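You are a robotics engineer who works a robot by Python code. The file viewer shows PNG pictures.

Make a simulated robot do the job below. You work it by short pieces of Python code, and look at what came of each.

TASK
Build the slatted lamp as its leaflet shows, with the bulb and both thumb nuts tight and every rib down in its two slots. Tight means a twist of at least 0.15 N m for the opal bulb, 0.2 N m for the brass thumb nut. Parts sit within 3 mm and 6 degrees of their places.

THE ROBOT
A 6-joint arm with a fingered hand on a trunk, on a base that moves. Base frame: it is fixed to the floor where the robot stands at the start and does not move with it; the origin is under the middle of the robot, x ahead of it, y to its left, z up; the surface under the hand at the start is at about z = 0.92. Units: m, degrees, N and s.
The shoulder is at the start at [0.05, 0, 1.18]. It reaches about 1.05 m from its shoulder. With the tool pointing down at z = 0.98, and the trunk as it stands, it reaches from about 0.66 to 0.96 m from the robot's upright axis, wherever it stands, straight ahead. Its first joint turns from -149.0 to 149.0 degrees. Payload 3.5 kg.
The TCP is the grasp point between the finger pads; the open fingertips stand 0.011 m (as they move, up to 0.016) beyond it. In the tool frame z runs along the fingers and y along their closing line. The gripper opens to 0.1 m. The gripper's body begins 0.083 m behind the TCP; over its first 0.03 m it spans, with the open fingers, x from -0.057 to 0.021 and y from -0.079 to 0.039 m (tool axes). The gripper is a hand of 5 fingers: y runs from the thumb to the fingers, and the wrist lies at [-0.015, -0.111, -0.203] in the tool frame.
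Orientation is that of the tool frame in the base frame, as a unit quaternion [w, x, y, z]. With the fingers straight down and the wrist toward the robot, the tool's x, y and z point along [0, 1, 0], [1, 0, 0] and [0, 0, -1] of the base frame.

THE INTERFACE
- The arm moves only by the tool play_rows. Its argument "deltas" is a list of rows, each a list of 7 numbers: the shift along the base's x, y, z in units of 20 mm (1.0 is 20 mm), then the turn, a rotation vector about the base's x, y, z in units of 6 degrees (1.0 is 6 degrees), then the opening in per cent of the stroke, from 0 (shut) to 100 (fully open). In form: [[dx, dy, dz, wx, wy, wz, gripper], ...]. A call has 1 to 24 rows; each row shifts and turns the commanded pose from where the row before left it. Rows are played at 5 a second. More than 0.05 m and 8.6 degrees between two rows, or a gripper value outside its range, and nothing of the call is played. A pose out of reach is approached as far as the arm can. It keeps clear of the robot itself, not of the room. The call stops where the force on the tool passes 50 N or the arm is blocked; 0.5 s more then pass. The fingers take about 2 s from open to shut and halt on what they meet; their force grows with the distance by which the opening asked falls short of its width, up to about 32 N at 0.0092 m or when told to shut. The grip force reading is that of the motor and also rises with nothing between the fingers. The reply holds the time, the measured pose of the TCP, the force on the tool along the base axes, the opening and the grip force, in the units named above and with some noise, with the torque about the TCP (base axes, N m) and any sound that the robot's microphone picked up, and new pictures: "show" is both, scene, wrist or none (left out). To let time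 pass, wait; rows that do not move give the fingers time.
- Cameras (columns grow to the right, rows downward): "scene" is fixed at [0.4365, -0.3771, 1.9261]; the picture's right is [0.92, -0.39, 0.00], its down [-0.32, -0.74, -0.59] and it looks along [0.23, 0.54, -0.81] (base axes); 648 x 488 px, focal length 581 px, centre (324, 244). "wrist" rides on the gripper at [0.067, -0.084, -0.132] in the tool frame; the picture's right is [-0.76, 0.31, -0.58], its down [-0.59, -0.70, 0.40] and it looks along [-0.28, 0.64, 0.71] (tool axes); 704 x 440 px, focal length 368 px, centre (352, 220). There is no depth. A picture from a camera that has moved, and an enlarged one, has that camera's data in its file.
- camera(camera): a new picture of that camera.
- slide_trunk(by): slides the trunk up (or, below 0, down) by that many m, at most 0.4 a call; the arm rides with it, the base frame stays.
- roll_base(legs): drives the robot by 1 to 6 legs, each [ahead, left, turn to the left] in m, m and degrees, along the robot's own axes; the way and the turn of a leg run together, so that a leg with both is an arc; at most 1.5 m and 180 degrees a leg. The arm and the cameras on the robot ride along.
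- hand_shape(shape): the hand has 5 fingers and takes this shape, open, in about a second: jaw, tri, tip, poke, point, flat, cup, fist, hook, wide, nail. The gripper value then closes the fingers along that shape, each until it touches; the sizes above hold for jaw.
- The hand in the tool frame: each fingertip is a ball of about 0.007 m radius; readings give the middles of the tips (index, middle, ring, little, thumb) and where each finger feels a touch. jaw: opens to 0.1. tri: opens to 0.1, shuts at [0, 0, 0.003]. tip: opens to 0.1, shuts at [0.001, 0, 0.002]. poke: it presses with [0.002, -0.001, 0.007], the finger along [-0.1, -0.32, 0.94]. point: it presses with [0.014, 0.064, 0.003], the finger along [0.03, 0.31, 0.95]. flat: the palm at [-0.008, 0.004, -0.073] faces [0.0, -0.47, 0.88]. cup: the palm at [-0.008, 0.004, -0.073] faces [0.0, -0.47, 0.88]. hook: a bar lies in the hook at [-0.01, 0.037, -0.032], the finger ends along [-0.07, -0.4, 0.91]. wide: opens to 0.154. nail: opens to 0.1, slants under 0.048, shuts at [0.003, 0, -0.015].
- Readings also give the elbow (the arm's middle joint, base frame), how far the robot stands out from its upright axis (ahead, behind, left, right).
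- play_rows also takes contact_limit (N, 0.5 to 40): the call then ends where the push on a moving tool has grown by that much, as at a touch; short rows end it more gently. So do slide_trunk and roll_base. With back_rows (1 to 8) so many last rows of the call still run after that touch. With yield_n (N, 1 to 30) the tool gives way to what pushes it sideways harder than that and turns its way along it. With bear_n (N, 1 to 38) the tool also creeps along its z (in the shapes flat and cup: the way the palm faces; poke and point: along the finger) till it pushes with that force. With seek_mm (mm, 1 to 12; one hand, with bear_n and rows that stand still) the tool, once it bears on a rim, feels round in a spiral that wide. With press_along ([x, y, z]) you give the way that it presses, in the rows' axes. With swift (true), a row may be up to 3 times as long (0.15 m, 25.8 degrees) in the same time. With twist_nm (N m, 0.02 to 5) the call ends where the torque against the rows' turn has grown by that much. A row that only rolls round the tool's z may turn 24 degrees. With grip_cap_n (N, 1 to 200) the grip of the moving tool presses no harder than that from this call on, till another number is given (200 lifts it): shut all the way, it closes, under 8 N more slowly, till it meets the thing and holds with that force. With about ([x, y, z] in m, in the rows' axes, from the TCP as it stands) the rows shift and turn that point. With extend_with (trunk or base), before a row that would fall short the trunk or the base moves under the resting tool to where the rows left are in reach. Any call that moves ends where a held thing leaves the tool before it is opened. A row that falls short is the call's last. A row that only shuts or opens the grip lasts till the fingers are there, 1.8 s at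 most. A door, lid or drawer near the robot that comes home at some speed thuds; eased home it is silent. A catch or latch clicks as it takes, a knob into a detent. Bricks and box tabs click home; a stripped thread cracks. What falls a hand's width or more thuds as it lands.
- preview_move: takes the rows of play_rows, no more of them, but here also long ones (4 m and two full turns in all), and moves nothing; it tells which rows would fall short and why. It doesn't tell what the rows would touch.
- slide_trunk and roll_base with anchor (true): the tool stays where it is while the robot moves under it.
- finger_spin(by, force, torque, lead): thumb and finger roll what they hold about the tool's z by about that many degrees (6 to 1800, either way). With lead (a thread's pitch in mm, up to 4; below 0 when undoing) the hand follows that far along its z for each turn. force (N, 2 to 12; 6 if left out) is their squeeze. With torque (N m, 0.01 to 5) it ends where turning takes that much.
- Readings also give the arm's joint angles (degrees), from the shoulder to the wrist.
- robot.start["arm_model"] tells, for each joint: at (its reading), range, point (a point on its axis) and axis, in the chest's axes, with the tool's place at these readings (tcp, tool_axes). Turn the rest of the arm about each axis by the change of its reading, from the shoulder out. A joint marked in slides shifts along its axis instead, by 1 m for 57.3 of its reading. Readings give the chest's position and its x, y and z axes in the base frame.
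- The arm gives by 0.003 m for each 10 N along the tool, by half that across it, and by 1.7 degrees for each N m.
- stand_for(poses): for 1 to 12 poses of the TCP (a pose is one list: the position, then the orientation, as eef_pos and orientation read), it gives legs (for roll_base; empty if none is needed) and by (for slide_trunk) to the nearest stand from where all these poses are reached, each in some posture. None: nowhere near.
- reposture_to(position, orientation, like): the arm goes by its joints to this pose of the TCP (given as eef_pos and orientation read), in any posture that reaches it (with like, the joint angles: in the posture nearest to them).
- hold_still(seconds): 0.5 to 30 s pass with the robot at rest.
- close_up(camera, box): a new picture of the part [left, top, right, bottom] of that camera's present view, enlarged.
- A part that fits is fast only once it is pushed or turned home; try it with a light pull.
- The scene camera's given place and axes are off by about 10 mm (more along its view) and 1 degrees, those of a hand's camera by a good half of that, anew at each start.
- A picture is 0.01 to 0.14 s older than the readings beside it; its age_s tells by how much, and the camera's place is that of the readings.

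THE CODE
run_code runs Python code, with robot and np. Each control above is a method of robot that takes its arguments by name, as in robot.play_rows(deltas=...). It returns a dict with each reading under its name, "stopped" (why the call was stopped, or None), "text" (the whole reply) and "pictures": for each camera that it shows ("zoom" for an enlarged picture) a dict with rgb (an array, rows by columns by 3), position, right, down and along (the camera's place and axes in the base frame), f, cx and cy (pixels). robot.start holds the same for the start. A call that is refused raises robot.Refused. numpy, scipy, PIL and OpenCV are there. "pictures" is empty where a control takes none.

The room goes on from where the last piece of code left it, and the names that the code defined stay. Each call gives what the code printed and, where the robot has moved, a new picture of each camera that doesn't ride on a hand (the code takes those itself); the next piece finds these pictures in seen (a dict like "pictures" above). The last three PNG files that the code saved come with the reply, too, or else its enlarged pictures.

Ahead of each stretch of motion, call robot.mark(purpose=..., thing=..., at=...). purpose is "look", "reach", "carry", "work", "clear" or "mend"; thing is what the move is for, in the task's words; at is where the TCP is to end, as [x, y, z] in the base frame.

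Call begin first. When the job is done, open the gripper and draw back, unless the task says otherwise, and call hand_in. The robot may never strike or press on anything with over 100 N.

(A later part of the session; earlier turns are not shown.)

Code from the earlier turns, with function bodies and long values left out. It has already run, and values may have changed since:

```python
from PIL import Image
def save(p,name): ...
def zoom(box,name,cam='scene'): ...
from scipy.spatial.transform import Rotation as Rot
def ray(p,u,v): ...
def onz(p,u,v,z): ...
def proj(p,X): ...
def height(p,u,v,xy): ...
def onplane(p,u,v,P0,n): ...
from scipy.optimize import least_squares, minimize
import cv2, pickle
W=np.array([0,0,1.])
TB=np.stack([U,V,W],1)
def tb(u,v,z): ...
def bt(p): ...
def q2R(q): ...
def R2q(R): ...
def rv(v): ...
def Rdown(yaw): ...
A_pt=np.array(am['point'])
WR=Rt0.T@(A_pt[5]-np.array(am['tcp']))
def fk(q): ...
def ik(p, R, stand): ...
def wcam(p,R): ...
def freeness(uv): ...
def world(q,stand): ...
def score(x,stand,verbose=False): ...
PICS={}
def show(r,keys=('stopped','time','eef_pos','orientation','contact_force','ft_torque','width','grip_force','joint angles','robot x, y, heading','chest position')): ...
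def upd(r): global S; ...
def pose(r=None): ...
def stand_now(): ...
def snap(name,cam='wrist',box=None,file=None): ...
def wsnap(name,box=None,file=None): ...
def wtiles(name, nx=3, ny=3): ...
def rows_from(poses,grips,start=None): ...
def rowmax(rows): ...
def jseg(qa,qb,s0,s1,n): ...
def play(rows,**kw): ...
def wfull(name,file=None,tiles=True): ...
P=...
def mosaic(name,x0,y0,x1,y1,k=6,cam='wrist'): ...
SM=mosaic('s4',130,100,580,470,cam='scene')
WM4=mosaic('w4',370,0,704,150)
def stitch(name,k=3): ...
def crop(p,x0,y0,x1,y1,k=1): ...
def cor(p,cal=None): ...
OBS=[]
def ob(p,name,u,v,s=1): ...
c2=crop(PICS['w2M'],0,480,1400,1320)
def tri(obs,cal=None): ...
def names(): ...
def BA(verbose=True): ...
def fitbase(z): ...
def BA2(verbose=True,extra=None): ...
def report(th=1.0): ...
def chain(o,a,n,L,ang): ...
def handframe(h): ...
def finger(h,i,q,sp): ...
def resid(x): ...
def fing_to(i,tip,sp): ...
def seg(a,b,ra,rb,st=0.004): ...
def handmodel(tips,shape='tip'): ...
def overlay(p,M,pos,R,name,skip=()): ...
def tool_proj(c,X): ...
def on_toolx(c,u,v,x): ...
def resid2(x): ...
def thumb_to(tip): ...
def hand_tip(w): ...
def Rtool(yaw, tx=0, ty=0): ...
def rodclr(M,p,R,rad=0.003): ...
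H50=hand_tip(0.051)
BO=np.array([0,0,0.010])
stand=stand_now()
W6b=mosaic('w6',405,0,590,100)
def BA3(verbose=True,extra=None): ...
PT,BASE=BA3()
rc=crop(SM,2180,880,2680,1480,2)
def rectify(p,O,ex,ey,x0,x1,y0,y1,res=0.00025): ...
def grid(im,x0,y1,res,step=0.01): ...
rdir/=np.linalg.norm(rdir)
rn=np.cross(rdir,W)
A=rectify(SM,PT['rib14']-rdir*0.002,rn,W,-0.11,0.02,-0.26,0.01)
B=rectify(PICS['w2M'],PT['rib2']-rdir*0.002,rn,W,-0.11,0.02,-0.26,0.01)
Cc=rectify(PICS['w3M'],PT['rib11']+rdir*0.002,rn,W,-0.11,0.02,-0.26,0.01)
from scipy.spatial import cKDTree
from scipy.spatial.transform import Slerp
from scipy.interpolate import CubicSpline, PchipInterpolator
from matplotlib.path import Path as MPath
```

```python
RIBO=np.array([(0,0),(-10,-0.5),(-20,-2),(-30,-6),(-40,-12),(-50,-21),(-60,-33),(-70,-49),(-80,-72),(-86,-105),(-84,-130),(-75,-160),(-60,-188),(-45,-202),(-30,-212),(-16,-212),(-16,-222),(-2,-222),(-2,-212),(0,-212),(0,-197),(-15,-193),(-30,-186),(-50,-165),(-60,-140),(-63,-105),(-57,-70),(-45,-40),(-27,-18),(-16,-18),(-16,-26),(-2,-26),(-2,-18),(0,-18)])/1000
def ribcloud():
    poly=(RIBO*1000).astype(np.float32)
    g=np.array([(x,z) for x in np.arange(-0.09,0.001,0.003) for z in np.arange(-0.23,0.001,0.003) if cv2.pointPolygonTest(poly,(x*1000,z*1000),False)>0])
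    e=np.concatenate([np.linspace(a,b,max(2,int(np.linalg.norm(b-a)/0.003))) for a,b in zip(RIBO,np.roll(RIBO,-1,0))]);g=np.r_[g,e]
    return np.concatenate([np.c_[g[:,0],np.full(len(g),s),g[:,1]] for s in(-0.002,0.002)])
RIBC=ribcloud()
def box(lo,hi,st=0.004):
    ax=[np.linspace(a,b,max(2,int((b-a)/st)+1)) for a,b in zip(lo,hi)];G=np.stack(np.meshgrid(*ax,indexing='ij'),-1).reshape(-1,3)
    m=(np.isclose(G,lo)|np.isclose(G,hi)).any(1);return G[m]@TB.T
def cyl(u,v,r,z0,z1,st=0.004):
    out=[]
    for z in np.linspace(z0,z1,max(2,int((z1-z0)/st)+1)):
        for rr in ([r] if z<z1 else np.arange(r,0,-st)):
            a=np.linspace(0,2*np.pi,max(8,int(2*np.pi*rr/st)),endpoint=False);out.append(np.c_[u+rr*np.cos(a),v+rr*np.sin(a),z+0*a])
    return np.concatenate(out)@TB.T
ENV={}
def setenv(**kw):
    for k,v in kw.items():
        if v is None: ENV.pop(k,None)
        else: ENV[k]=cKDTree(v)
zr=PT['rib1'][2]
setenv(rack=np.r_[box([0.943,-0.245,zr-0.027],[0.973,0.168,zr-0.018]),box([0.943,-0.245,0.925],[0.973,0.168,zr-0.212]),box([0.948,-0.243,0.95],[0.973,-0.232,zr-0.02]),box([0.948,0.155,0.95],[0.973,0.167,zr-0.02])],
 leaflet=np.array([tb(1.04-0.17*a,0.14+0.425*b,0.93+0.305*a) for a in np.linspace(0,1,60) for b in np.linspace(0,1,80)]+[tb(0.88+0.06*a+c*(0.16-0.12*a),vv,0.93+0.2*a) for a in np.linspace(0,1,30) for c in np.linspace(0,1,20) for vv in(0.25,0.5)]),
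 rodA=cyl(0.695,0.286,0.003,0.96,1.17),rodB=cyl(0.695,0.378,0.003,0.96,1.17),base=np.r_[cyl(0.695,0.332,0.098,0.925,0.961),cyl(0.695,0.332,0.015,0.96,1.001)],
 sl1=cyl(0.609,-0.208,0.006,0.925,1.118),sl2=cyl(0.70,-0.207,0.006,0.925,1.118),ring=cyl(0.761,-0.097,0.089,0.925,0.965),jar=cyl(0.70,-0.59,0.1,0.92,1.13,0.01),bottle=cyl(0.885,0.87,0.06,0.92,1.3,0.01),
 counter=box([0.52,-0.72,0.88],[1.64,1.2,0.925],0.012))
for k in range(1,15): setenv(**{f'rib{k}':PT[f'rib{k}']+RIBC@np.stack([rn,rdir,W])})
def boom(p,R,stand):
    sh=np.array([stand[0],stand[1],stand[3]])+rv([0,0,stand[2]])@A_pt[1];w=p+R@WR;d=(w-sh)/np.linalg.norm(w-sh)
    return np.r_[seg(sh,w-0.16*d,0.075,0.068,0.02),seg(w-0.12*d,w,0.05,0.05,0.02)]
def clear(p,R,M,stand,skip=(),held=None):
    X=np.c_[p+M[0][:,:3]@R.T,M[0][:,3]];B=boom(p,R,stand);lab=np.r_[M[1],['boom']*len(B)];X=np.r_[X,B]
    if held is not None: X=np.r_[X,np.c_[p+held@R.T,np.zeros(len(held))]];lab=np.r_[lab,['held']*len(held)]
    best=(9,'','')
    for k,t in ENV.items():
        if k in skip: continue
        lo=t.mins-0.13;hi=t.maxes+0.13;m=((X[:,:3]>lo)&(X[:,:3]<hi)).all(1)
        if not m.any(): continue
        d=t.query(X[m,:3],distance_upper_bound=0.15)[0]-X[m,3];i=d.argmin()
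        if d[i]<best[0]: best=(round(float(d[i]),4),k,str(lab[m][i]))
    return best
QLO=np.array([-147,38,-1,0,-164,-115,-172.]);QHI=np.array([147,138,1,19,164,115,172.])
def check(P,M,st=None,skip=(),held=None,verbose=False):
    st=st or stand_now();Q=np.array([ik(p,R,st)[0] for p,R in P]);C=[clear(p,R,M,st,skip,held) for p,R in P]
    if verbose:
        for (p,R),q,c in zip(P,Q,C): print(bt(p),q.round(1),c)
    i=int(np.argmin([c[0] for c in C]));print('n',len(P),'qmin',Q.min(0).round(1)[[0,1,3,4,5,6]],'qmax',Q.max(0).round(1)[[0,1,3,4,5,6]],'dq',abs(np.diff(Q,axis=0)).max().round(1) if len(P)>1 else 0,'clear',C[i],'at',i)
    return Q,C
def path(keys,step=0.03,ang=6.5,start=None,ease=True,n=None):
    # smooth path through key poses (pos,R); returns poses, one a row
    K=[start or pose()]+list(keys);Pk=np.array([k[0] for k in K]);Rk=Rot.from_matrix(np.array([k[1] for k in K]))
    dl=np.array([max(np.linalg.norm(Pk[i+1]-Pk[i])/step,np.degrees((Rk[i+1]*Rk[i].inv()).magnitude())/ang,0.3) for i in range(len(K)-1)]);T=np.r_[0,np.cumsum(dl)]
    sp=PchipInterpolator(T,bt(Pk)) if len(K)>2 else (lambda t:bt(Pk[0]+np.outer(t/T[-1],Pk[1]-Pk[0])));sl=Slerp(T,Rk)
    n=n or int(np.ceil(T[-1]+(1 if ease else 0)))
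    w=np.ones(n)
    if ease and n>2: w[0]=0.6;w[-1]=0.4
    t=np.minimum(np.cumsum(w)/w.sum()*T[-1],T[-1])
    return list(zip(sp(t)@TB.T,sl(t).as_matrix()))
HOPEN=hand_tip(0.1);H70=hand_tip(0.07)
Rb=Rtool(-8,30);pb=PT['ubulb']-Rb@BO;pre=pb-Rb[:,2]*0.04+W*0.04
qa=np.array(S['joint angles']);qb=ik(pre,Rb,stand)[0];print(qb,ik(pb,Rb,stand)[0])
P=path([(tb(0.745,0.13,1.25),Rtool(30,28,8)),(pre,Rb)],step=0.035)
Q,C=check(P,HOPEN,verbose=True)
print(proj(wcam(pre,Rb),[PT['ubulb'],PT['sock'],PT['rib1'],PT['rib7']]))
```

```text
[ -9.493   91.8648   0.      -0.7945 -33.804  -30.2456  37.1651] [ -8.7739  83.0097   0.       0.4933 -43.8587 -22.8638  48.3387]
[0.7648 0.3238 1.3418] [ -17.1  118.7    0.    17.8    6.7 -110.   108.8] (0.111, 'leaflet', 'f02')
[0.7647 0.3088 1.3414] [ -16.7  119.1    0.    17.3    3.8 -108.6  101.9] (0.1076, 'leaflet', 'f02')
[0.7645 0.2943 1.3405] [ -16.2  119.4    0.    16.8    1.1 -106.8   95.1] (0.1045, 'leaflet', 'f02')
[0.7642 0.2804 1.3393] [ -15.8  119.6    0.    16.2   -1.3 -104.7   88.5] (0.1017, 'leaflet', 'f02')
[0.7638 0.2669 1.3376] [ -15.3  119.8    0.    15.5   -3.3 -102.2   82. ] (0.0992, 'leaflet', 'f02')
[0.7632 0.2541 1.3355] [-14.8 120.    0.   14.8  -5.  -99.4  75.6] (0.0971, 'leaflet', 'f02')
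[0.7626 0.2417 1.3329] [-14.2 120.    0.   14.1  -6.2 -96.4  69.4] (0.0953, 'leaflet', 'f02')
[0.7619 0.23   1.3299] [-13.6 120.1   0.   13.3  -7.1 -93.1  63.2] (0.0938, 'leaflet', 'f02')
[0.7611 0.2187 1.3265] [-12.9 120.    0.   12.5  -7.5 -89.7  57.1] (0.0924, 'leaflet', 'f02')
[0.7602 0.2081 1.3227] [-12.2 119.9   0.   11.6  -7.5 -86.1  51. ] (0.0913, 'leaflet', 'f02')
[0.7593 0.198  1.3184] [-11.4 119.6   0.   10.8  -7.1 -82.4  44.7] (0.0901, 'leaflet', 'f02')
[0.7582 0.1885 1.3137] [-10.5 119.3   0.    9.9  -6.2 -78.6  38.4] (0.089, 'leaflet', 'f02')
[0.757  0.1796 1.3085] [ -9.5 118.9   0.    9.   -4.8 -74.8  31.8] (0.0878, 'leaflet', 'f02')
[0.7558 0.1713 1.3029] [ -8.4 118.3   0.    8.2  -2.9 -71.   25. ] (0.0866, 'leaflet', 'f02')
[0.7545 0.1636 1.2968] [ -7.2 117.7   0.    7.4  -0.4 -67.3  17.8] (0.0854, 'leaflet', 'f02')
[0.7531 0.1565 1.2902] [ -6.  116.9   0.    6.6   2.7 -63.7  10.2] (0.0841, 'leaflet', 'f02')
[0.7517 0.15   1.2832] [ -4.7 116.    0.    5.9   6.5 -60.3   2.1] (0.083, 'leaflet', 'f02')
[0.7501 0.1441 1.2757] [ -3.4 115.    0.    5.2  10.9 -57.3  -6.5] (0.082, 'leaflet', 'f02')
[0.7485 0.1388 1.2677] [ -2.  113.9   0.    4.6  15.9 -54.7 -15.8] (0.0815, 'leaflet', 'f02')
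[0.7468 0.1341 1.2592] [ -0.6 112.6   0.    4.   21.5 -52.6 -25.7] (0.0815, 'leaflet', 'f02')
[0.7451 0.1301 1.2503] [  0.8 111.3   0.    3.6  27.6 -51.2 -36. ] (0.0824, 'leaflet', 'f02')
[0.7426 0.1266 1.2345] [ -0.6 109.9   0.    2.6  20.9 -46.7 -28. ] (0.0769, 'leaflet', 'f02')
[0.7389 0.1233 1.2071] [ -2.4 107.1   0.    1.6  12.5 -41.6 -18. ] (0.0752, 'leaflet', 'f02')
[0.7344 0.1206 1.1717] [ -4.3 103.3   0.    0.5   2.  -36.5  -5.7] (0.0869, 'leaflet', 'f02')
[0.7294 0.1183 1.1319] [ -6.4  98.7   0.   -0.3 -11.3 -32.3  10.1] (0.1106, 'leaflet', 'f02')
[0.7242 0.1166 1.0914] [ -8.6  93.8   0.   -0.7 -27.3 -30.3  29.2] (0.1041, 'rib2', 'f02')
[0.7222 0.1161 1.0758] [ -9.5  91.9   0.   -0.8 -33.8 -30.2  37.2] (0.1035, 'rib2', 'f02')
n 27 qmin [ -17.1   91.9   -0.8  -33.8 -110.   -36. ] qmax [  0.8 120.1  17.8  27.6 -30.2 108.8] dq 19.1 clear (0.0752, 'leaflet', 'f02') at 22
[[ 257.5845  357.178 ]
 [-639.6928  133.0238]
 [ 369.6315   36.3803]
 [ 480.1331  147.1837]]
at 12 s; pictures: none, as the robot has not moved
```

```python
def jpath(keys,step=0.035,ang=7.0,dq=9.0,start=None,st=None):
    st=st or stand_now();K=[start or pose()]+list(keys);Qk=np.array([ik(p,R,st)[0] for p,R in K])
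    T=[0]
    for i in range(len(K)-1): T.append(T[-1]+max(np.linalg.norm(K[i+1][0]-K[i][0])/step,abs(Qk[i+1]-Qk[i])[4:].max()/dq,0.5))
    sp=PchipInterpolator(T,Qk) if len(K)>2 else (lambda t:Qk[0]+np.outer(t/T[-1],Qk[1]-Qk[0]))
    ts=np.linspace(0,T[-1],160);Qs=sp(ts);Ps=[world(q,st) for q in Qs]
    ds=[max(np.linalg.norm(b[0]-a[0])/step,np.degrees(Rot.from_matrix(b[1]@a[1].T).magnitude())/ang,abs(qb-qa)[4:].max()/dq) for a,b,qa,qb in zip(Ps,Ps[1:],Qs,Qs[1:])]
    cs=np.r_[0,np.cumsum(ds)];n=int(np.ceil(cs[-1]+1));w=np.ones(n)
    if n>2: w[0]=0.6;w[-1]=0.4
    f=np.cumsum(w)/w.sum();t=np.interp(f*cs[-1],cs,ts);P=[world(q,st) for q in sp(t)];P[-1]=K[-1];return P
Rb=Rtool(-22,30);pb=PT['ubulb']-Rb@BO;pre=pb-Rb[:,2]*0.02+W*0.05
P=jpath([(tb(0.735,0.17,1.23),Rtool(-8,32,10)),(pre,Rb)])
Q,C=check(P,HOPEN,verbose=True);check([(pb,Rb)],H70,verbose=True)
print(proj(wcam(pre,Rb),[PT['ubulb'],PT['sock'],PT['rib1'],PT['rib7']]))
```

```text
[0.7648 0.3298 1.3374] [ -17.5  118.4    0.    17.5    6.8 -108.6  109.5] (0.1082, 'leaflet', 'f02')
[0.7641 0.3232 1.3308] [ -17.7  118.4    0.    16.6    3.9 -105.3  103.6] (0.1012, 'leaflet', 'f02')
[0.7635 0.3158 1.3242] [ -17.9  118.3    0.    15.7    0.9 -102.    97.9] (0.0949, 'leaflet', 'f02')
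[0.7627 0.3075 1.3177] [-18.1 118.1   0.   14.8  -2.  -98.6  92.4] (0.0894, 'leaflet', 'f02')
[0.7619 0.2986 1.3113] [-18.3 117.9   0.   13.9  -4.9 -95.3  87. ] (0.0848, 'leaflet', 'f02')
[0.7609 0.289  1.3051] [-18.5 117.7   0.   13.   -7.9 -92.   81.7] (0.081, 'leaflet', 'f02')
[0.7598 0.2789 1.299 ] [-18.6 117.4   0.   12.1 -10.8 -88.7  76.6] (0.0781, 'leaflet', 'f02')
[0.7586 0.2684 1.2932] [-18.7 117.    0.   11.3 -13.8 -85.4  71.7] (0.0761, 'leaflet', 'f02')
[0.7571 0.2575 1.2876] [-18.9 116.6   0.   10.4 -16.7 -82.1  66.9] (0.0749, 'leaflet', 'f02')
[0.7554 0.2464 1.2823] [-19.  116.1   0.    9.5 -19.7 -78.7  62.2] (0.0745, 'leaflet', 'f02')
[0.7534 0.2353 1.2771] [-19.1 115.5   0.    8.6 -22.7 -75.4  57.8] (0.0747, 'leaflet', 'f02')
[0.7512 0.2241 1.272 ] [-19.1 114.9   0.    7.7 -25.7 -72.   53.5] (0.0755, 'leaflet', 'f02')
[0.7487 0.2131 1.2669] [-19.2 114.1   0.    6.8 -28.8 -68.6  49.4] (0.0767, 'leaflet', 'f02')
[0.7458 0.2023 1.2615] [-19.3 113.2   0.    5.9 -32.  -65.1  45.6] (0.0783, 'leaflet', 'f02')
[0.7427 0.1919 1.2556] [-19.3 112.2   0.    5.  -35.3 -61.6  42. ] (0.08, 'leaflet', 'f02')
[0.7393 0.1821 1.2481] [-19.3 110.8   0.    4.1 -38.8 -57.8  38.9] (0.0814, 'leaflet', 'f02')
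[0.736  0.173  1.2365] [-19.4 108.9   0.    3.1 -42.7 -53.7  36.6] (0.0818, 'leaflet', 'f02')
[0.735  0.1631 1.2089] [-19.  105.2   0.    2.1 -47.5 -49.1  37.6] (0.079, 'leaflet', 'f02')
[0.7357 0.1524 1.1771] [-18.1 101.6   0.    1.6 -50.2 -46.4  41.5] (0.0804, 'rodA', 'cam')
[0.7359 0.142  1.1451] [-17.1  98.3   0.    1.2 -52.  -44.7  46.5] (0.0673, 'rodA', 'cam')
[0.7353 0.132  1.113 ] [-16.1  95.1   0.    1.  -53.2 -43.7  52.3] (0.0617, 'rodA', 'cam')
[0.7339 0.1222 1.0809] [-15.2  92.1   0.    0.9 -53.9 -43.2  58.8] (0.0606, 'rodA', 'cam')
[0.7331 0.1182 1.0685] [-14.8  90.9   0.    0.9 -54.  -43.2  61.5] (0.0604, 'rodA', 'cam')
n 23 qmin [ -19.4   90.9    0.9  -54.  -108.6   36.6] qmax [-14.8 118.4  17.5   6.8 -43.2 109.5] dq 6.5 clear (0.0604, 'rodA', 'cam') at 22
[0.7424 0.1145 1.0011] [-14.1  83.3   0.    1.6 -61.1 -38.5  70.8] (0.0423, 'counter', 't2')
n 1 qmin [-14.1  83.3   1.6 -61.1 -38.5  70.8] qmax [-14.1  83.3   1.6 -61.1 -38.5  70.8] dq 0 clear (0.0423, 'counter', 't2') at 0
[[  261.4407   363.0091]
 [-1994.8668   430.8368]
 [  331.8693   -18.6021]
 [  445.1615   103.6992]]
at 12 s; pictures: none, as the robot has not moved
```

```python
STILL=lambda g,n=1:[[0,0,0,0,0,0,float(g)]]*n
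def go(P,g,still=1,start=None,quiet=False,**kw):
    gs=list(np.broadcast_to(g,len(P))) if np.ndim(g) else [g]*len(P)
    rows=rows_from(P,gs,start)+STILL(gs[-1],still);r=None
    for i in range(0,len(rows),24):
        r=play(rows[i:i+24],**kw)
        if r['stopped']: break
    p,R=pose();e=bt(p-P[-1][0])*1000;ea=bt(np.degrees(Rot.from_matrix(R@P[-1][1].T).as_rotvec()))
    if not quiet or r['stopped']: print('t',r['time'],'stop',r['stopped'],'at',bt(p),'err mm',e.round(1),'deg',ea.round(2),'F',bt(np.array(r['contact_force'])).round(1),'w',r['width'],'gf',r['grip_force'])
    return r
robot.mark(purpose='reach',thing='opal bulb',at=pb.tolist())
r=go(P[:17],np.linspace(100,80,17),still=2);wfull('w7','z1.png');stitch('w7')
if not r['stopped']:
    r=go(P[17:],np.linspace(80,70,6),still=2);wfull('w8','z2.png');stitch('w8');print(r['text'])
```

```text
t 16.0 stop None at [0.7356 0.1709 1.2365] err mm [-0.3 -2.1 -0. ] deg [-0.12 -0.03  0.11] F [-0.6 -0.2  0.3] w 0.0871 gf 0.2
t 21.1 stop None at [0.7329 0.118  1.0665] err mm [-0.2 -0.2 -2. ] deg [ 0.24  0.14 -0.32] F [ 0.2 -1.2 -0.6] w 0.0705 gf 0.2
time: 21.1
eef_pos: [0.6914, 0.2702, 1.0665]
orientation: [0.196, 0.741, 0.62, 0.166]
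contact_force: [0.4, -1.1, -0.6]
mean force: [0.1, -0.1, -0.12]
ft_torque: [0.0, 0.0, 0.02]
width: 0.0705
grip_force: 0.2
shape: tip
fingertips: [[0.0003, 0.0413, 0.0028], [-0.0087, -0.0113, -0.0317], [-0.0227, -0.016, -0.0404], [-0.0329, -0.0147, -0.0491], [0.0, -0.0435, 0.0028]]
joint angles: [-14.6, 90.9, 0.0, 1.1, -53.6, -43.3, 61.4]
elbow: [0.4075, 0.244, 1.1869]
joints allow a turn about the tool's z of: [130.0, -200.0]
trunk travel left (down, up): [-0.675, 0.035]
robot x, y, heading: [-0.0019, 0.0459, 12.5]
stands out: [0.767, 0.327, 0.314, 0.31]
chest position: [0.0031, 0.0512, 1.1804]
chest axes: [[0.9766, 0.2152, 0.0007], [-0.2152, 0.9766, -0.0009], [-0.0009, 0.0007, 1.0]]
at 21 s; pictures: scene, z1.png, z2.png
```

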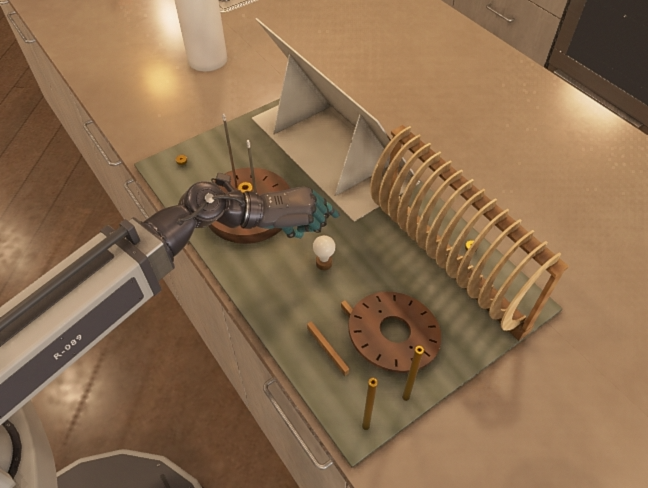

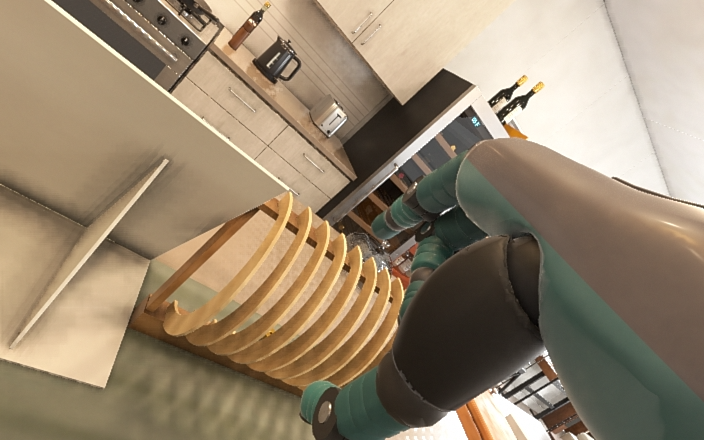

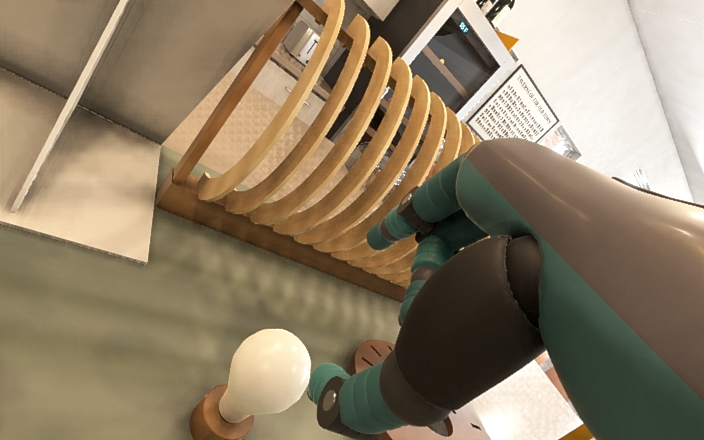

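```python
d7=crop(PICS['w7M'],250,520,1250,1220);d8=crop(PICS['w8M'],350,400,1500,1320)
save(d7,'z1.png');save(d8,'z2.png')
print('w7',{n:proj(cor(d7),PT[n]).round(0).tolist() for n in ['rib1','rib2','rib3','rib4','rib5','rLF','rLN']})
print('w8',{n:proj(cor(d8),PT[n]).round(0).tolist() for n in ['ubulb','r0','r1','r2','r3','r13','r12','r11','r10','r9','h0']})
save(crop(SM,1150,500,1650,900,2),'z3.png')
```

```text
w7 {'rib1': [627.0, 59.0], 'rib2': [683.0, 103.0], 'rib3': [735.0, 144.0], 'rib4': [784.0, 183.0], 'rib5': [829.0, 218.0], 'rLF': [523.0, 49.0], 'rLN': [534.0, 85.0]}
w8 {'ubulb': [470.0, 705.0], 'r0': [765.0, 754.0], 'r1': [755.0, 686.0], 'r2': [778.0, 652.0], 'r3': [827.0, 652.0], 'r13': [817.0, 853.0], 'r12': [906.0, 956.0], 'r11': [1005.0, 1033.0], 'r10': [1085.0, 1056.0], 'r9': [1122.0, 1026.0], 'h0': [845.0, 810.0]}
at 21 s; pictures: z1.png, z2.png, z3.png
```

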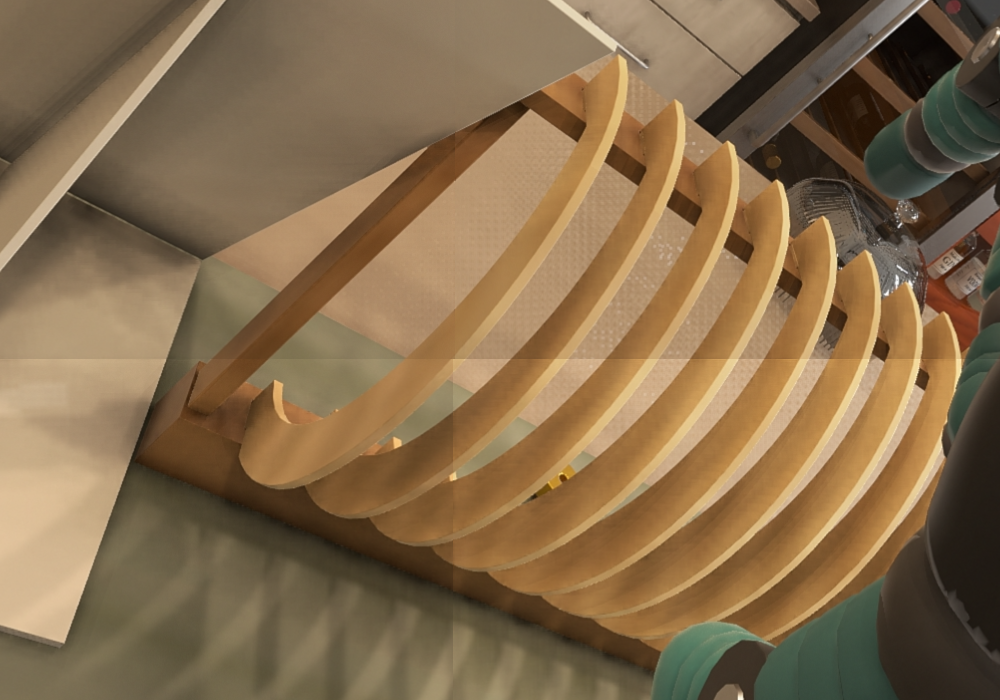

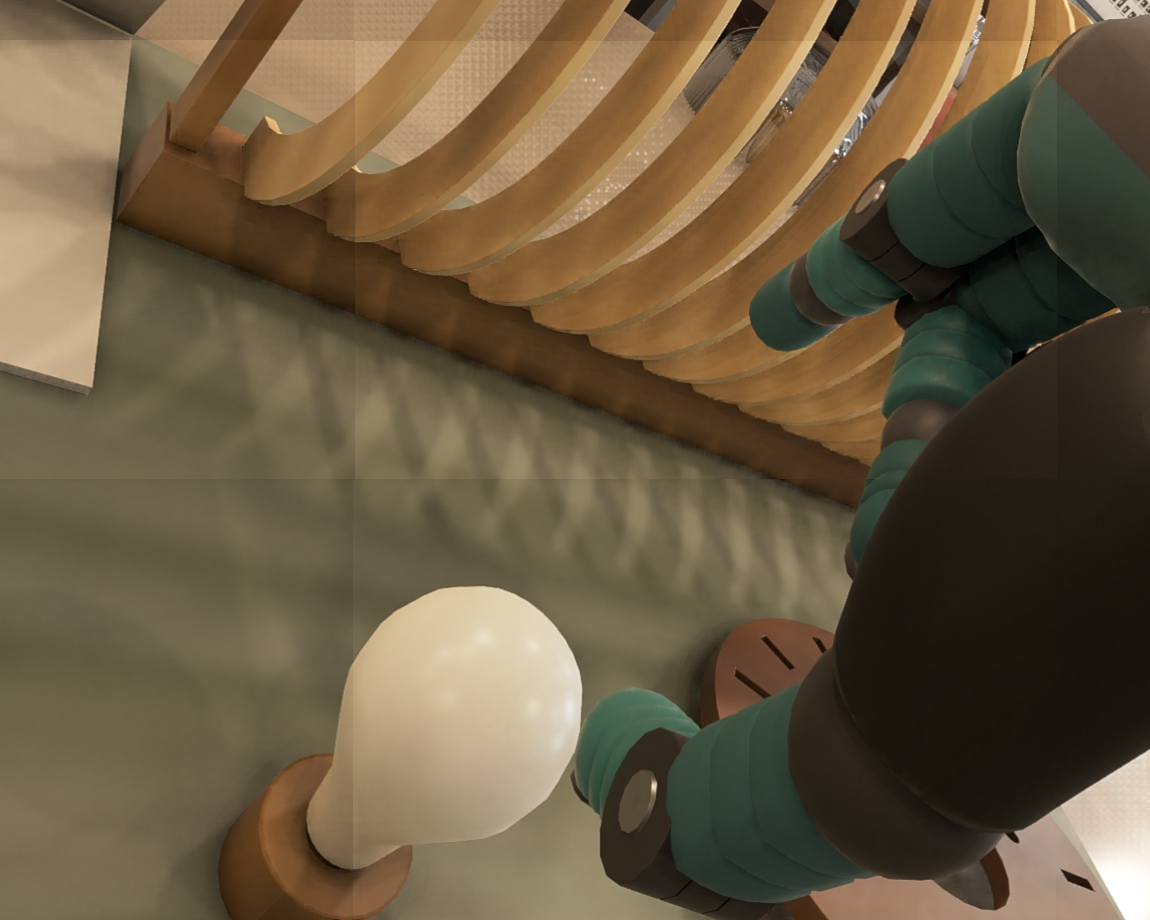

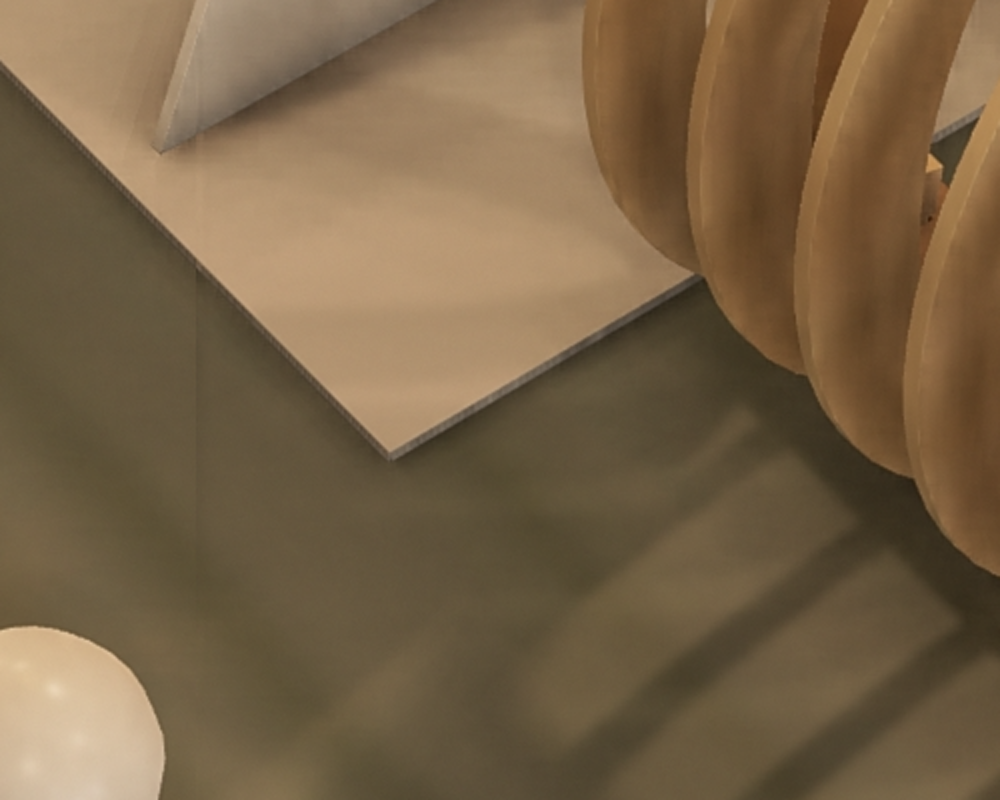

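```python
def edge_along(im,a,b,n=None,sign=0,sig=1.0):
    a=np.array(a,float);b=np.array(b,float);L=np.linalg.norm(b-a);n=n or int(L*4)+2;t=np.linspace(0,1,n)
    pts=(a+np.outer(t,b-a)-0.5).astype(np.float32);v=cv2.remap(im,pts[:,:1],pts[:,1:],cv2.INTER_LINEAR,borderMode=cv2.BORDER_REPLICATE).reshape(n,-1).astype(float)
    from scipy.ndimage import gaussian_filter1d as gf
    g=gf(v,sig*n/L,axis=0,order=1,mode='nearest')*n/L;m=np.linalg.norm(g,axis=1) if sign==0 else sign*g.sum(1)
    i=m.argmax();return a+t[i]*(b-a),m[i]
def sphere_dir(p,c0,r0,a0,a1,w=18):
    im=np.asarray(p['rgb']).astype(np.float32);E=[]
    for a in np.radians(np.linspace(a0,a1,40)):
        d=np.array([np.cos(a),-np.sin(a)]);E.append(edge_along(im,c0+d*(r0-w),c0+d*(r0+w),sign=-1)[0])
    D=np.array([ray(p,*e)[1] for e in E])
    s=least_squares(lambda x:(np.arccos(D@ray(p,x[0],x[1])[1])-x[2])*p['f'],[*c0,r0/p['f']],loss='soft_l1',f_scale=0.5)
    return s.x,np.median(abs(s.fun))
OBS[:]=[o for o in OBS if o[1]!='ubulb']
sb=crop(SM,1000,720,1350,1070,2)
for p,c0,r0,a0,a1 in [(sb,(330.5,320),134,-20,200),(W6b,(200,438),103,0,360),(d8,(462,712),122,-70,160)]:
    x,e=sphere_dir(p,np.array(c0),r0,a0,a1);print(x,e,'r',np.sin(x[2])*np.linalg.norm(cor(p)['position']-PT['ubulb']));ob(p,'ubulb',x[0],x[1])
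ob(d7,'Lc',65,641);ob(d8,'Lc',93,387);ob(crop(SM,1150,500,1650,900,2),'Lc',391,453);ob(c2,'Lc',139,529)
for i,uv in enumerate([(620,55),(678,101),(730,142),(779,181),(825,216),(868,251),(909,283),(946,312)]): ob(d7,f'rib{i+1}',*uv)
ob(d8,'r1',751,683);ob(d8,'r2',777,652)
PT,BASE=BA3()
for n in ['sock','topB','nut1','ubulb','rib1','rib14','nut2','matC','Lc','h0','h1']: print(n,bt(PT[n]))
report(2)
```

```text
[329.9447 320.7332   0.0192] 0.4405656551111716 r 0.022249063277582862
[199.1191 440.2219   0.0408] 0.33158088670907493 r 0.02231296816983877
[463.5751 708.795    0.0971] 0.41368237658177265 r 0.02231645192773021
rms 0.6549998802228625 max 3.398086442080057 
wrist [-2.0343 -3.4675 -7.3159 -0.0959 -0.3703  0.3739] 
scene [-3.636   0.5997  6.4578  0.9341 -0.2324 -0.3227] 
base [ 693.2334  332.9307  961.6477   73.1733    0.5047 1173.6001] 
sd [1.2356 0.6953 1.07   0.0627 0.0521 0.0597 1.3465 1.432  2.8929 0.0542 0.0661 0.0667 1.3348 0.718  0.8331 0.1517 0.0707 0.8025] 
 [[ 0.34  0.02 -1.   -0.04 -0.23 -0.13]
 [-0.62 -0.47  0.94 -0.02  0.03 -0.05]
 [-0.41  0.11  0.23 -0.12 -0.12 -0.04]
 [-0.35  0.76 -0.36  0.08 -0.25 -0.14]
 [ 0.11 -0.07  0.    0.05  0.03  0.02]
 [-0.17  0.   -0.12 -0.04 -0.03  0.02]
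 [ 0.17  0.02  0.12  0.    0.03 -0.01]]
sock [0.6932 0.333  1.0014]
topB [0.6927 0.3794 1.1691]
nut1 [0.6366 0.546  0.9465]
ubulb [0.7451 0.1128 0.9906]
rib1 [0.9639 0.14   1.1736]
rib14 [ 0.9668 -0.2253  1.1736]
nut2 [ 1.0197 -0.034   0.9479]
matC [ 1.0674 -0.2445  0.93  ]
Lc [0.8634 0.1667 0.9346]
h0 [ 0.7603 -0.0525  0.9526]
h1 [ 0.7596 -0.1447  0.9531]
((0.839, 0.08, 1.451), 1106) [('rib2', [-10.4, 2.3]), ('rib3', [-8.9, 1.8]), ('rib4', [-8.1, 2.0]), ('rib5', [-7.4, 1.8]), ('rib6', [-5.9, 2.2]), ('rib7', [-5.6, 2.0]), ('rib8', [-4.9, 1.1]), ('rib9', [-4.3, 1.2]), ('rib10', [-3.7, 1.3]), ('rib11', [-3.1, 0.9]), ('rib12', [-2.5, 0.7]), ('rib13', [-2.2, 0.5]), ('r0', [-4.5, 6.0]), ('r1', [-4.2, 3.0]), ('r2', [-4.2, 3.4]), ('r3', [-3.5, 3.2]), ('r4', [-2.9, 3.0]), ('Lc', [-8.4, 5.1])]
((0.906, 0.342, 1.494), 1106) [('rib1', [-2.2, -1.0]), ('matC', [-2.1, 0.4]), ('rib6', [-4.5, -1.1]), ('rib7', [-3.3, -1.0]), ('rib8', [-3.3, -0.6]), ('rib9', [-3.5, -0.9]), ('rib10', [-3.7, -1.0]), ('rib11', [-4.1, -1.0]), ('rib12', [-5.5, -0.3])]
((0.753, -0.08, 1.405), 811) [('rib14', [-2.5, 2.1]), ('rib13', [-2.0, 2.2]), ('rib12', [-2.8, 2.8]), ('rRF', [-2.4, 1.4]), ('rRN', [-2.9, 2.8]), ('rib14', [-3.5, 2.1]), ('rib13', [-3.0, 2.2]), ('rib12', [-1.8, 2.8]), ('rib11', [-3.1, 2.3]), ('rib10', [-3.0, 2.7]), ('rib9', [-2.3, 2.9])]
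((0.753, -0.08, 1.405), 705) [('r3', [-2.9, 2.3]), ('r4', [-3.2, 2.1]), ('r5', [-2.7, 2.3]), ('h1', [-3.5, 2.5])]
((0.874, 0.485, 1.498), 2211) [('r0', [-15.1, -1.8]), ('r1', [-15.1, -1.7]), ('r2', [-14.6, -1.8]), ('r13', [-14.9, -1.4]), ('r12', [-15.4, -1.7]), ('r11', [-16.1, -1.7]), ('r10', [-16.8, -1.7]), ('r9', [-17.2, -1.4]), ('h0', [-15.3, -1.7]), ('rLF', [-14.5, 0.1]), ('rLN', [-14.1, 0.5]), ('b0', [-10.6, -1.2]), ('b1', [-11.0, -0.3]), ('b2', [-10.5, -0.8]), ('b3', [-9.4, -0.6])]
((0.906, 0.342, 1.494), 2211) [('b13', [0.2, -2.9]), ('b0', [-0.4, -2.8])]
((0.74, 0.46, 1.499), 2211) [('b3', [2.0, -2.0]), ('b2', [1.3, -2.2]), ('b1', [2.1, -2.2]), ('b0', [1.9, -2.2]), ('b13', [2.3, -2.5]), ('b11', [1.7, -2.5]), ('b6', [1.6, -2.6]), ('sock', [1.8, -2.1]), ('topB', [1.8, -2.2]), ('nut1', [1.6, -2.6]), ('ubulb', [2.5, -2.3])]
((0.568, 0.36, 1.141), 1106) [('ubulb', [-2.1, 0.8]), ('Lc', [-2.2, 0.6]), ('r1', [-0.0, 3.2])]
((0.544, 0.401, 1.297), 1106) [('rib1', [2.3, 0.4])]
at 21 s; pictures: none, as the robot has not moved
```

```python
def touch(r=None):
    r=r or S;print([l for l in r['text'].split('\n') if any(k in l for k in('touch','fingertips:','sound','stopped','mean force','torque'))])
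BO=np.array([0.0003,-0.0008,0.009]);pb=PT['ubulb']-Rb@BO
robot.mark(purpose='reach',thing='opal bulb',at=pb.tolist())
P=path([(pb,Rb)],step=0.018)
r=go(P,70.5,still=1);touch()
p,R=pose();print('bulb in tool',R.T@(PT['ubulb']-p))
wsnap('w9',file='z1.png');snap('s9',cam='scene',box=[270,195,378,276],file='z2.png')
```

```text
t 22.7 stop None at [0.7429 0.1158 1.0015] err mm [1.4 1.9 2.7] deg [0.07 0.22 0.39] F [-0.  -1.   0.6] w 0.071 gf 0.1
['ft_torque: [-0.01, 0.01, 0.0]', 'fingertips: [[0.0003, 0.0422, 0.0025], [-0.0087, -0.0113, -0.0317], [-0.0227, -0.016, -0.0404], [-0.0329, -0.0147, -0.0491], [0.0, -0.0435, 0.0028]]']
bulb in tool [-0.002  -0.0026  0.011 ]
at 23 s; pictures: scene, z1.png, z2.png
```

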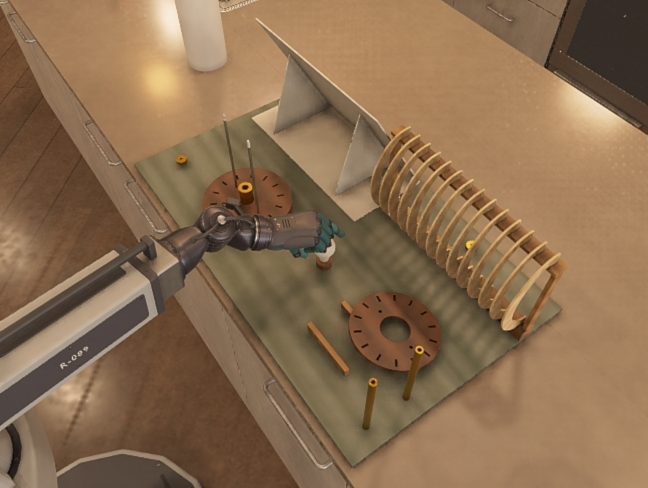

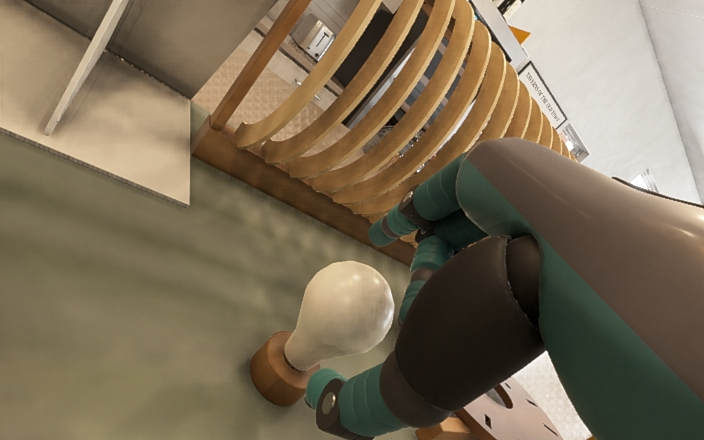

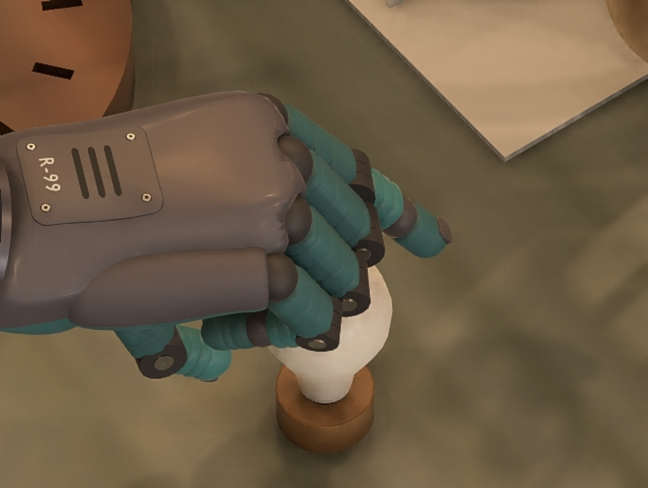

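```python
r=go([(pb,Rb)],70.5,still=2);touch();show(r)
p,R=pose();print('bulb in tool',R.T@(PT['ubulb']-p))
z=wsnap('w10',[280,240,430,390],'z1.png')
cz=cor(z);uv=proj(cz,PT['ubulb']);rr=0.0223*cz['f']/np.linalg.norm(PT['ubulb']-cz['position'])
x,e=sphere_dir(z,uv,rr,-60,150);o,d=ray(cz,x[0],x[1]);X=o+d*0.0223/np.sin(x[2]);print(x,e,uv,bt(X),R.T@(X-p))
```

```text
t 23.4 stop None at [0.7401 0.1135 0.997 ] err mm [-1.4 -0.5 -1.8] deg [-0.2  -0.34 -0.22] F [-0.4  1.2  0.2] w 0.071 gf 0.1
['mean force: [-0.6, -0.19, 0.02]', 'ft_torque: [0.0, -0.02, 0.01]', 'fingertips: [[0.0003, 0.0422, 0.0025], [-0.0087, -0.0113, -0.0317], [-0.0227, -0.016, -0.0404], [-0.0329, -0.0147, -0.0491], [0.0, -0.0435, 0.0028]]']
{'stopped': None, 'time': 23.4, 'eef_pos': [0.6994, 0.2673, 0.997], 'orientation': [0.201, 0.739, 0.62, 0.168], 'contact_force': [-0.6, 1.1, 0.2], 'ft_torque': [0.0, -0.02, 0.01], 'width': 0.071, 'grip_force': 0.1, 'joint angles': [-14.1, 82.8, 0.0, 1.6, -62.3, -38.4, 72.0], 'robot x, y, heading': [-0.0019, 0.0459, 12.5], 'chest position': [0.0031, 0.0512, 1.1804]}
bulb in tool [0.0013 0.001  0.008 ]
[330.0926 176.566    0.1215] 0.4938108695131302 [329.4924 174.4357] [0.7451 0.1123 0.9903] [0.0008 0.0009 0.0084]
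at 23 s; pictures: scene, z1.png
```

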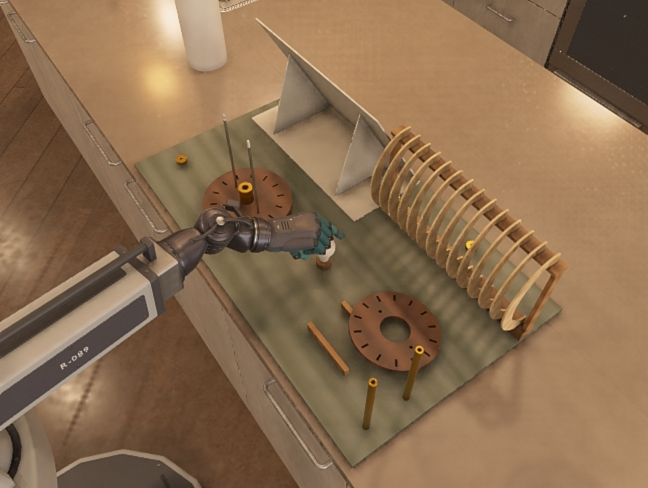

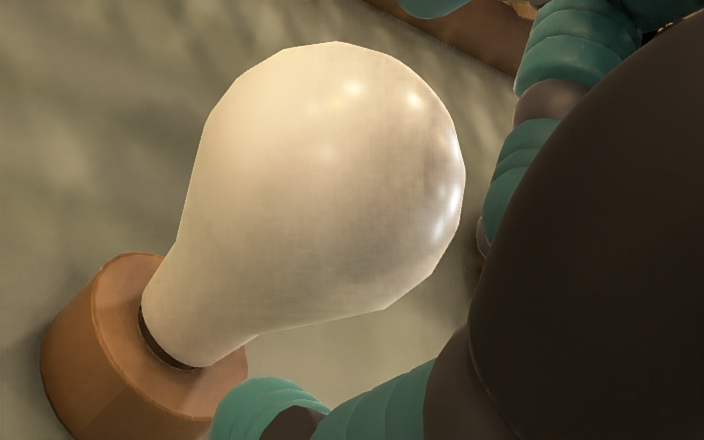

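```python
p0,R0_=pose()
r=play(STILL(0,1),grip_cap_n=8);show(r);touch();p,R=pose();print('moved',bt(p-p0)*1000)
def bulb_meas(name,guess,file=None,a0=-10,a1=110):
    c=cor(wcam(*pose())|{'cam':'wrist'});uv=proj(c,guess);z=wsnap(name,[uv[0]-110,uv[1]-65,uv[0]+70,min(440,uv[1]+95)],file)
    cz=cor(z);uv=proj(cz,guess);rr=0.0223*cz['f']/np.linalg.norm(guess-cz['position'])
    x,e=sphere_dir(z,uv,rr,a0,a1,w=12);o,d=ray(cz,x[0],x[1]);X=o+d*0.0223/np.sin(x[2]);p,R=pose();print('bulb',bt(X),'tool',R.T@(X-p),'fit',round(e,2),x[:2]-uv);return X
X=bulb_meas('w11',PT['ubulb'],'z1.png',-40,70)
```

```text
{'stopped': None, 'time': 25.7, 'eef_pos': [0.6994, 0.2672, 0.9971], 'orientation': [0.201, 0.739, 0.621, 0.169], 'contact_force': [1.3, 0.6, 0.7], 'ft_torque': [0.0, -0.02, -0.02], 'width': 0.0355, 'grip_force': 7.9, 'joint angles': [-14.1, 82.8, 0.0, 1.6, -62.3, -38.4, 72.0], 'robot x, y, heading': [-0.0018, 0.0459, 12.5], 'chest position': [0.0031, 0.0512, 1.1804]}
['mean force: [0.29, -0.23, 0.18]', 'ft_torque: [0.0, -0.02, -0.02]', 'fingertips: [[0.0004, 0.0211, 0.0037], [-0.0086, -0.0154, -0.0387], [-0.0227, -0.0179, -0.0461], [-0.0321, -0.0175, -0.0548], [0.0, -0.0302, 0.0035]]', 'touch: [[0.0004, 0.0165, 0.0035], -, -, -, [0.0006, -0.0248, 0.0032]]']
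moved [-0.0211 -0.0977  0.1   ]
bulb [0.7554 0.0967 0.9824] tool [-0.0097  0.0102  0.023 ] fit 0.47 [14.8607  7.8845]
at 26 s; pictures: scene, z1.png
```

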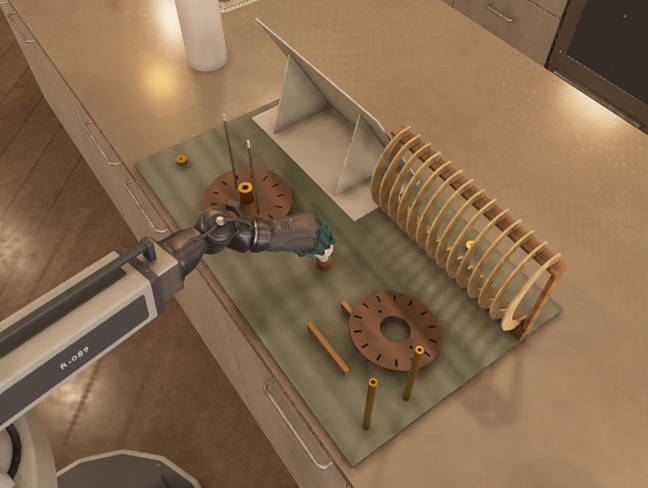

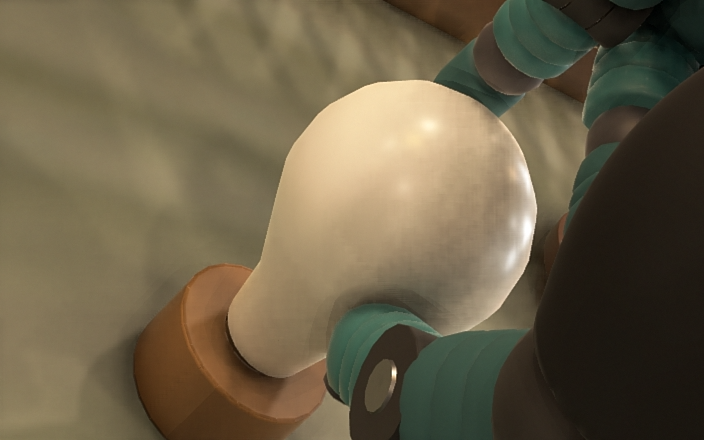

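```python
def sphere_fit(p,guess,arcs,w=14,r=0.0223,fixr=True):
    c=cor(p);im=np.asarray(p['rgb']).astype(np.float32);X=np.array(guess)
    for it in range(2):
        uv=proj(c,X);rr=r*c['f']/np.linalg.norm(X-c['position']);E=[]
        for a0,a1 in arcs:
            for a in np.radians(np.arange(a0,a1,4)):
                d=np.array([np.cos(a),-np.sin(a)]);E.append(edge_along(im,uv+d*(rr-w),uv+d*(rr+w),sign=-1)[0])
        D=np.array([ray(c,*e)[1] for e in E])
        def f(x):
            v=x/1000-c['position'];return (np.linalg.norm(np.cross(D,v),axis=1)-r)*1000
        s=least_squares(f,X*1000,loss='soft_l1',f_scale=0.1);X=s.x/1000
    return X,np.median(abs(s.fun))
p,R=pose()
for n,arcs in [('w10',[(-60,150)]),('w11',[(-45,35),(80,150)])]:
    X,e=sphere_fit(PICS[n],PT['ubulb']-R[:,1]*0.002,arcs,w=20);print(n,bt(X),R.T@(X-p),e)
snap('s11',cam='scene',box=[285,210,366,271],file='z2.png')
cz=cor(PICS['w11']);print(proj(cz,[PT['ubulb'],PT['ubulb']-W*0.044]),proj(cor(PICS['w10']),[PT['ubulb'],PT['ubulb']-W*0.044]))
```

```text
w10 [0.745  0.1123 0.9903] [0.0009 0.0008 0.0084] 0.09686310079315072
w11 [0.7404 0.1143 0.9906] [ 0.001  -0.0034  0.0056] 0.10339334116214564
[[404.3282 191.0731]
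 [254.6918 339.1432]] [[329.4924 174.4357]
 [169.955  332.3082]]
at 26 s; pictures: z2.png
```

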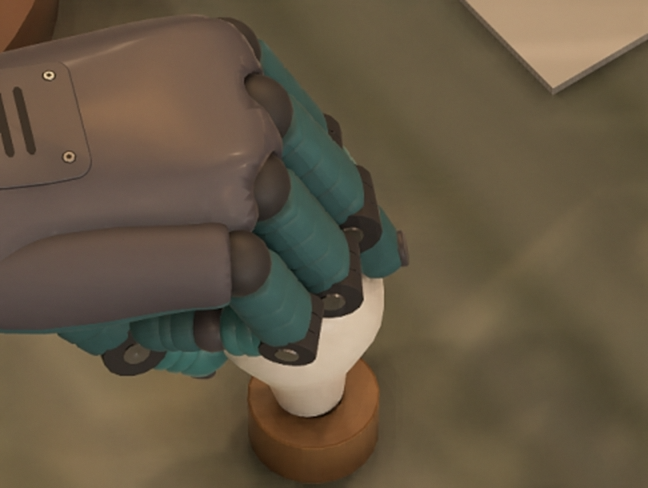

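```python
p,R=pose()
robot.mark(purpose='carry',thing='opal bulb',at=(PT['sock']+W*0.055).tolist())
ax=tb(-0.085,0.035,1)
P=[(p+ax*0.005,R),(p+ax*0.014,R),(p+ax*0.026,R),(p+ax*0.026+tb(-0.006,0.008,0.02),R),(p+ax*0.026+tb(-0.018,0.022,0.04),R),(p+ax*0.026+tb(-0.025,0.03,0.048),R)]
check(P,H50)
r=go(P,0,still=2);touch();TGT=P[-1]
p,R=pose();Xg=p+R@[0.001,-0.0034,0.0056]
zb1=wsnap('w12',[240,255,420,425],'z1.png');uv=proj(cor(PICS['s0']),Xg-W*0.02);zs1=snap('s12',cam='scene',box=[uv[0]-54,uv[1]-40,uv[0]+54,uv[1]+41],file='z2.png')
```

```text
n 6 qmin [-18.5  83.2   0.2 -62.  -46.2  64.9] qmax [-14.2  91.1   1.4 -56.7 -38.5  71.7] dq 2.9 clear (0.047, 'counter', 't2') at 0
t 27.8 stop None at [0.7141 0.1446 1.0723] err mm [1.2 0.3 1.2] deg [0. 0. 0.] F [ 0.8 -0.2 -0.4] w 0.0321 gf 7.7
['mean force: [-0.23, 0.15, -0.32]', 'ft_torque: [0.0, 0.01, 0.0]', 'fingertips: [[0.001, 0.0188, 0.0043], [-0.0083, -0.0168, -0.0491], [-0.0236, -0.0194, -0.0547], [-0.0318, -0.0175, -0.0618], [-0.0006, -0.0311, 0.0027]]', 'touch: [[0.0018, 0.0156, 0.0027], -, -, -, [-0.0002, -0.0251, 0.0025]]']
at 28 s; pictures: scene, z1.png, z2.png
```

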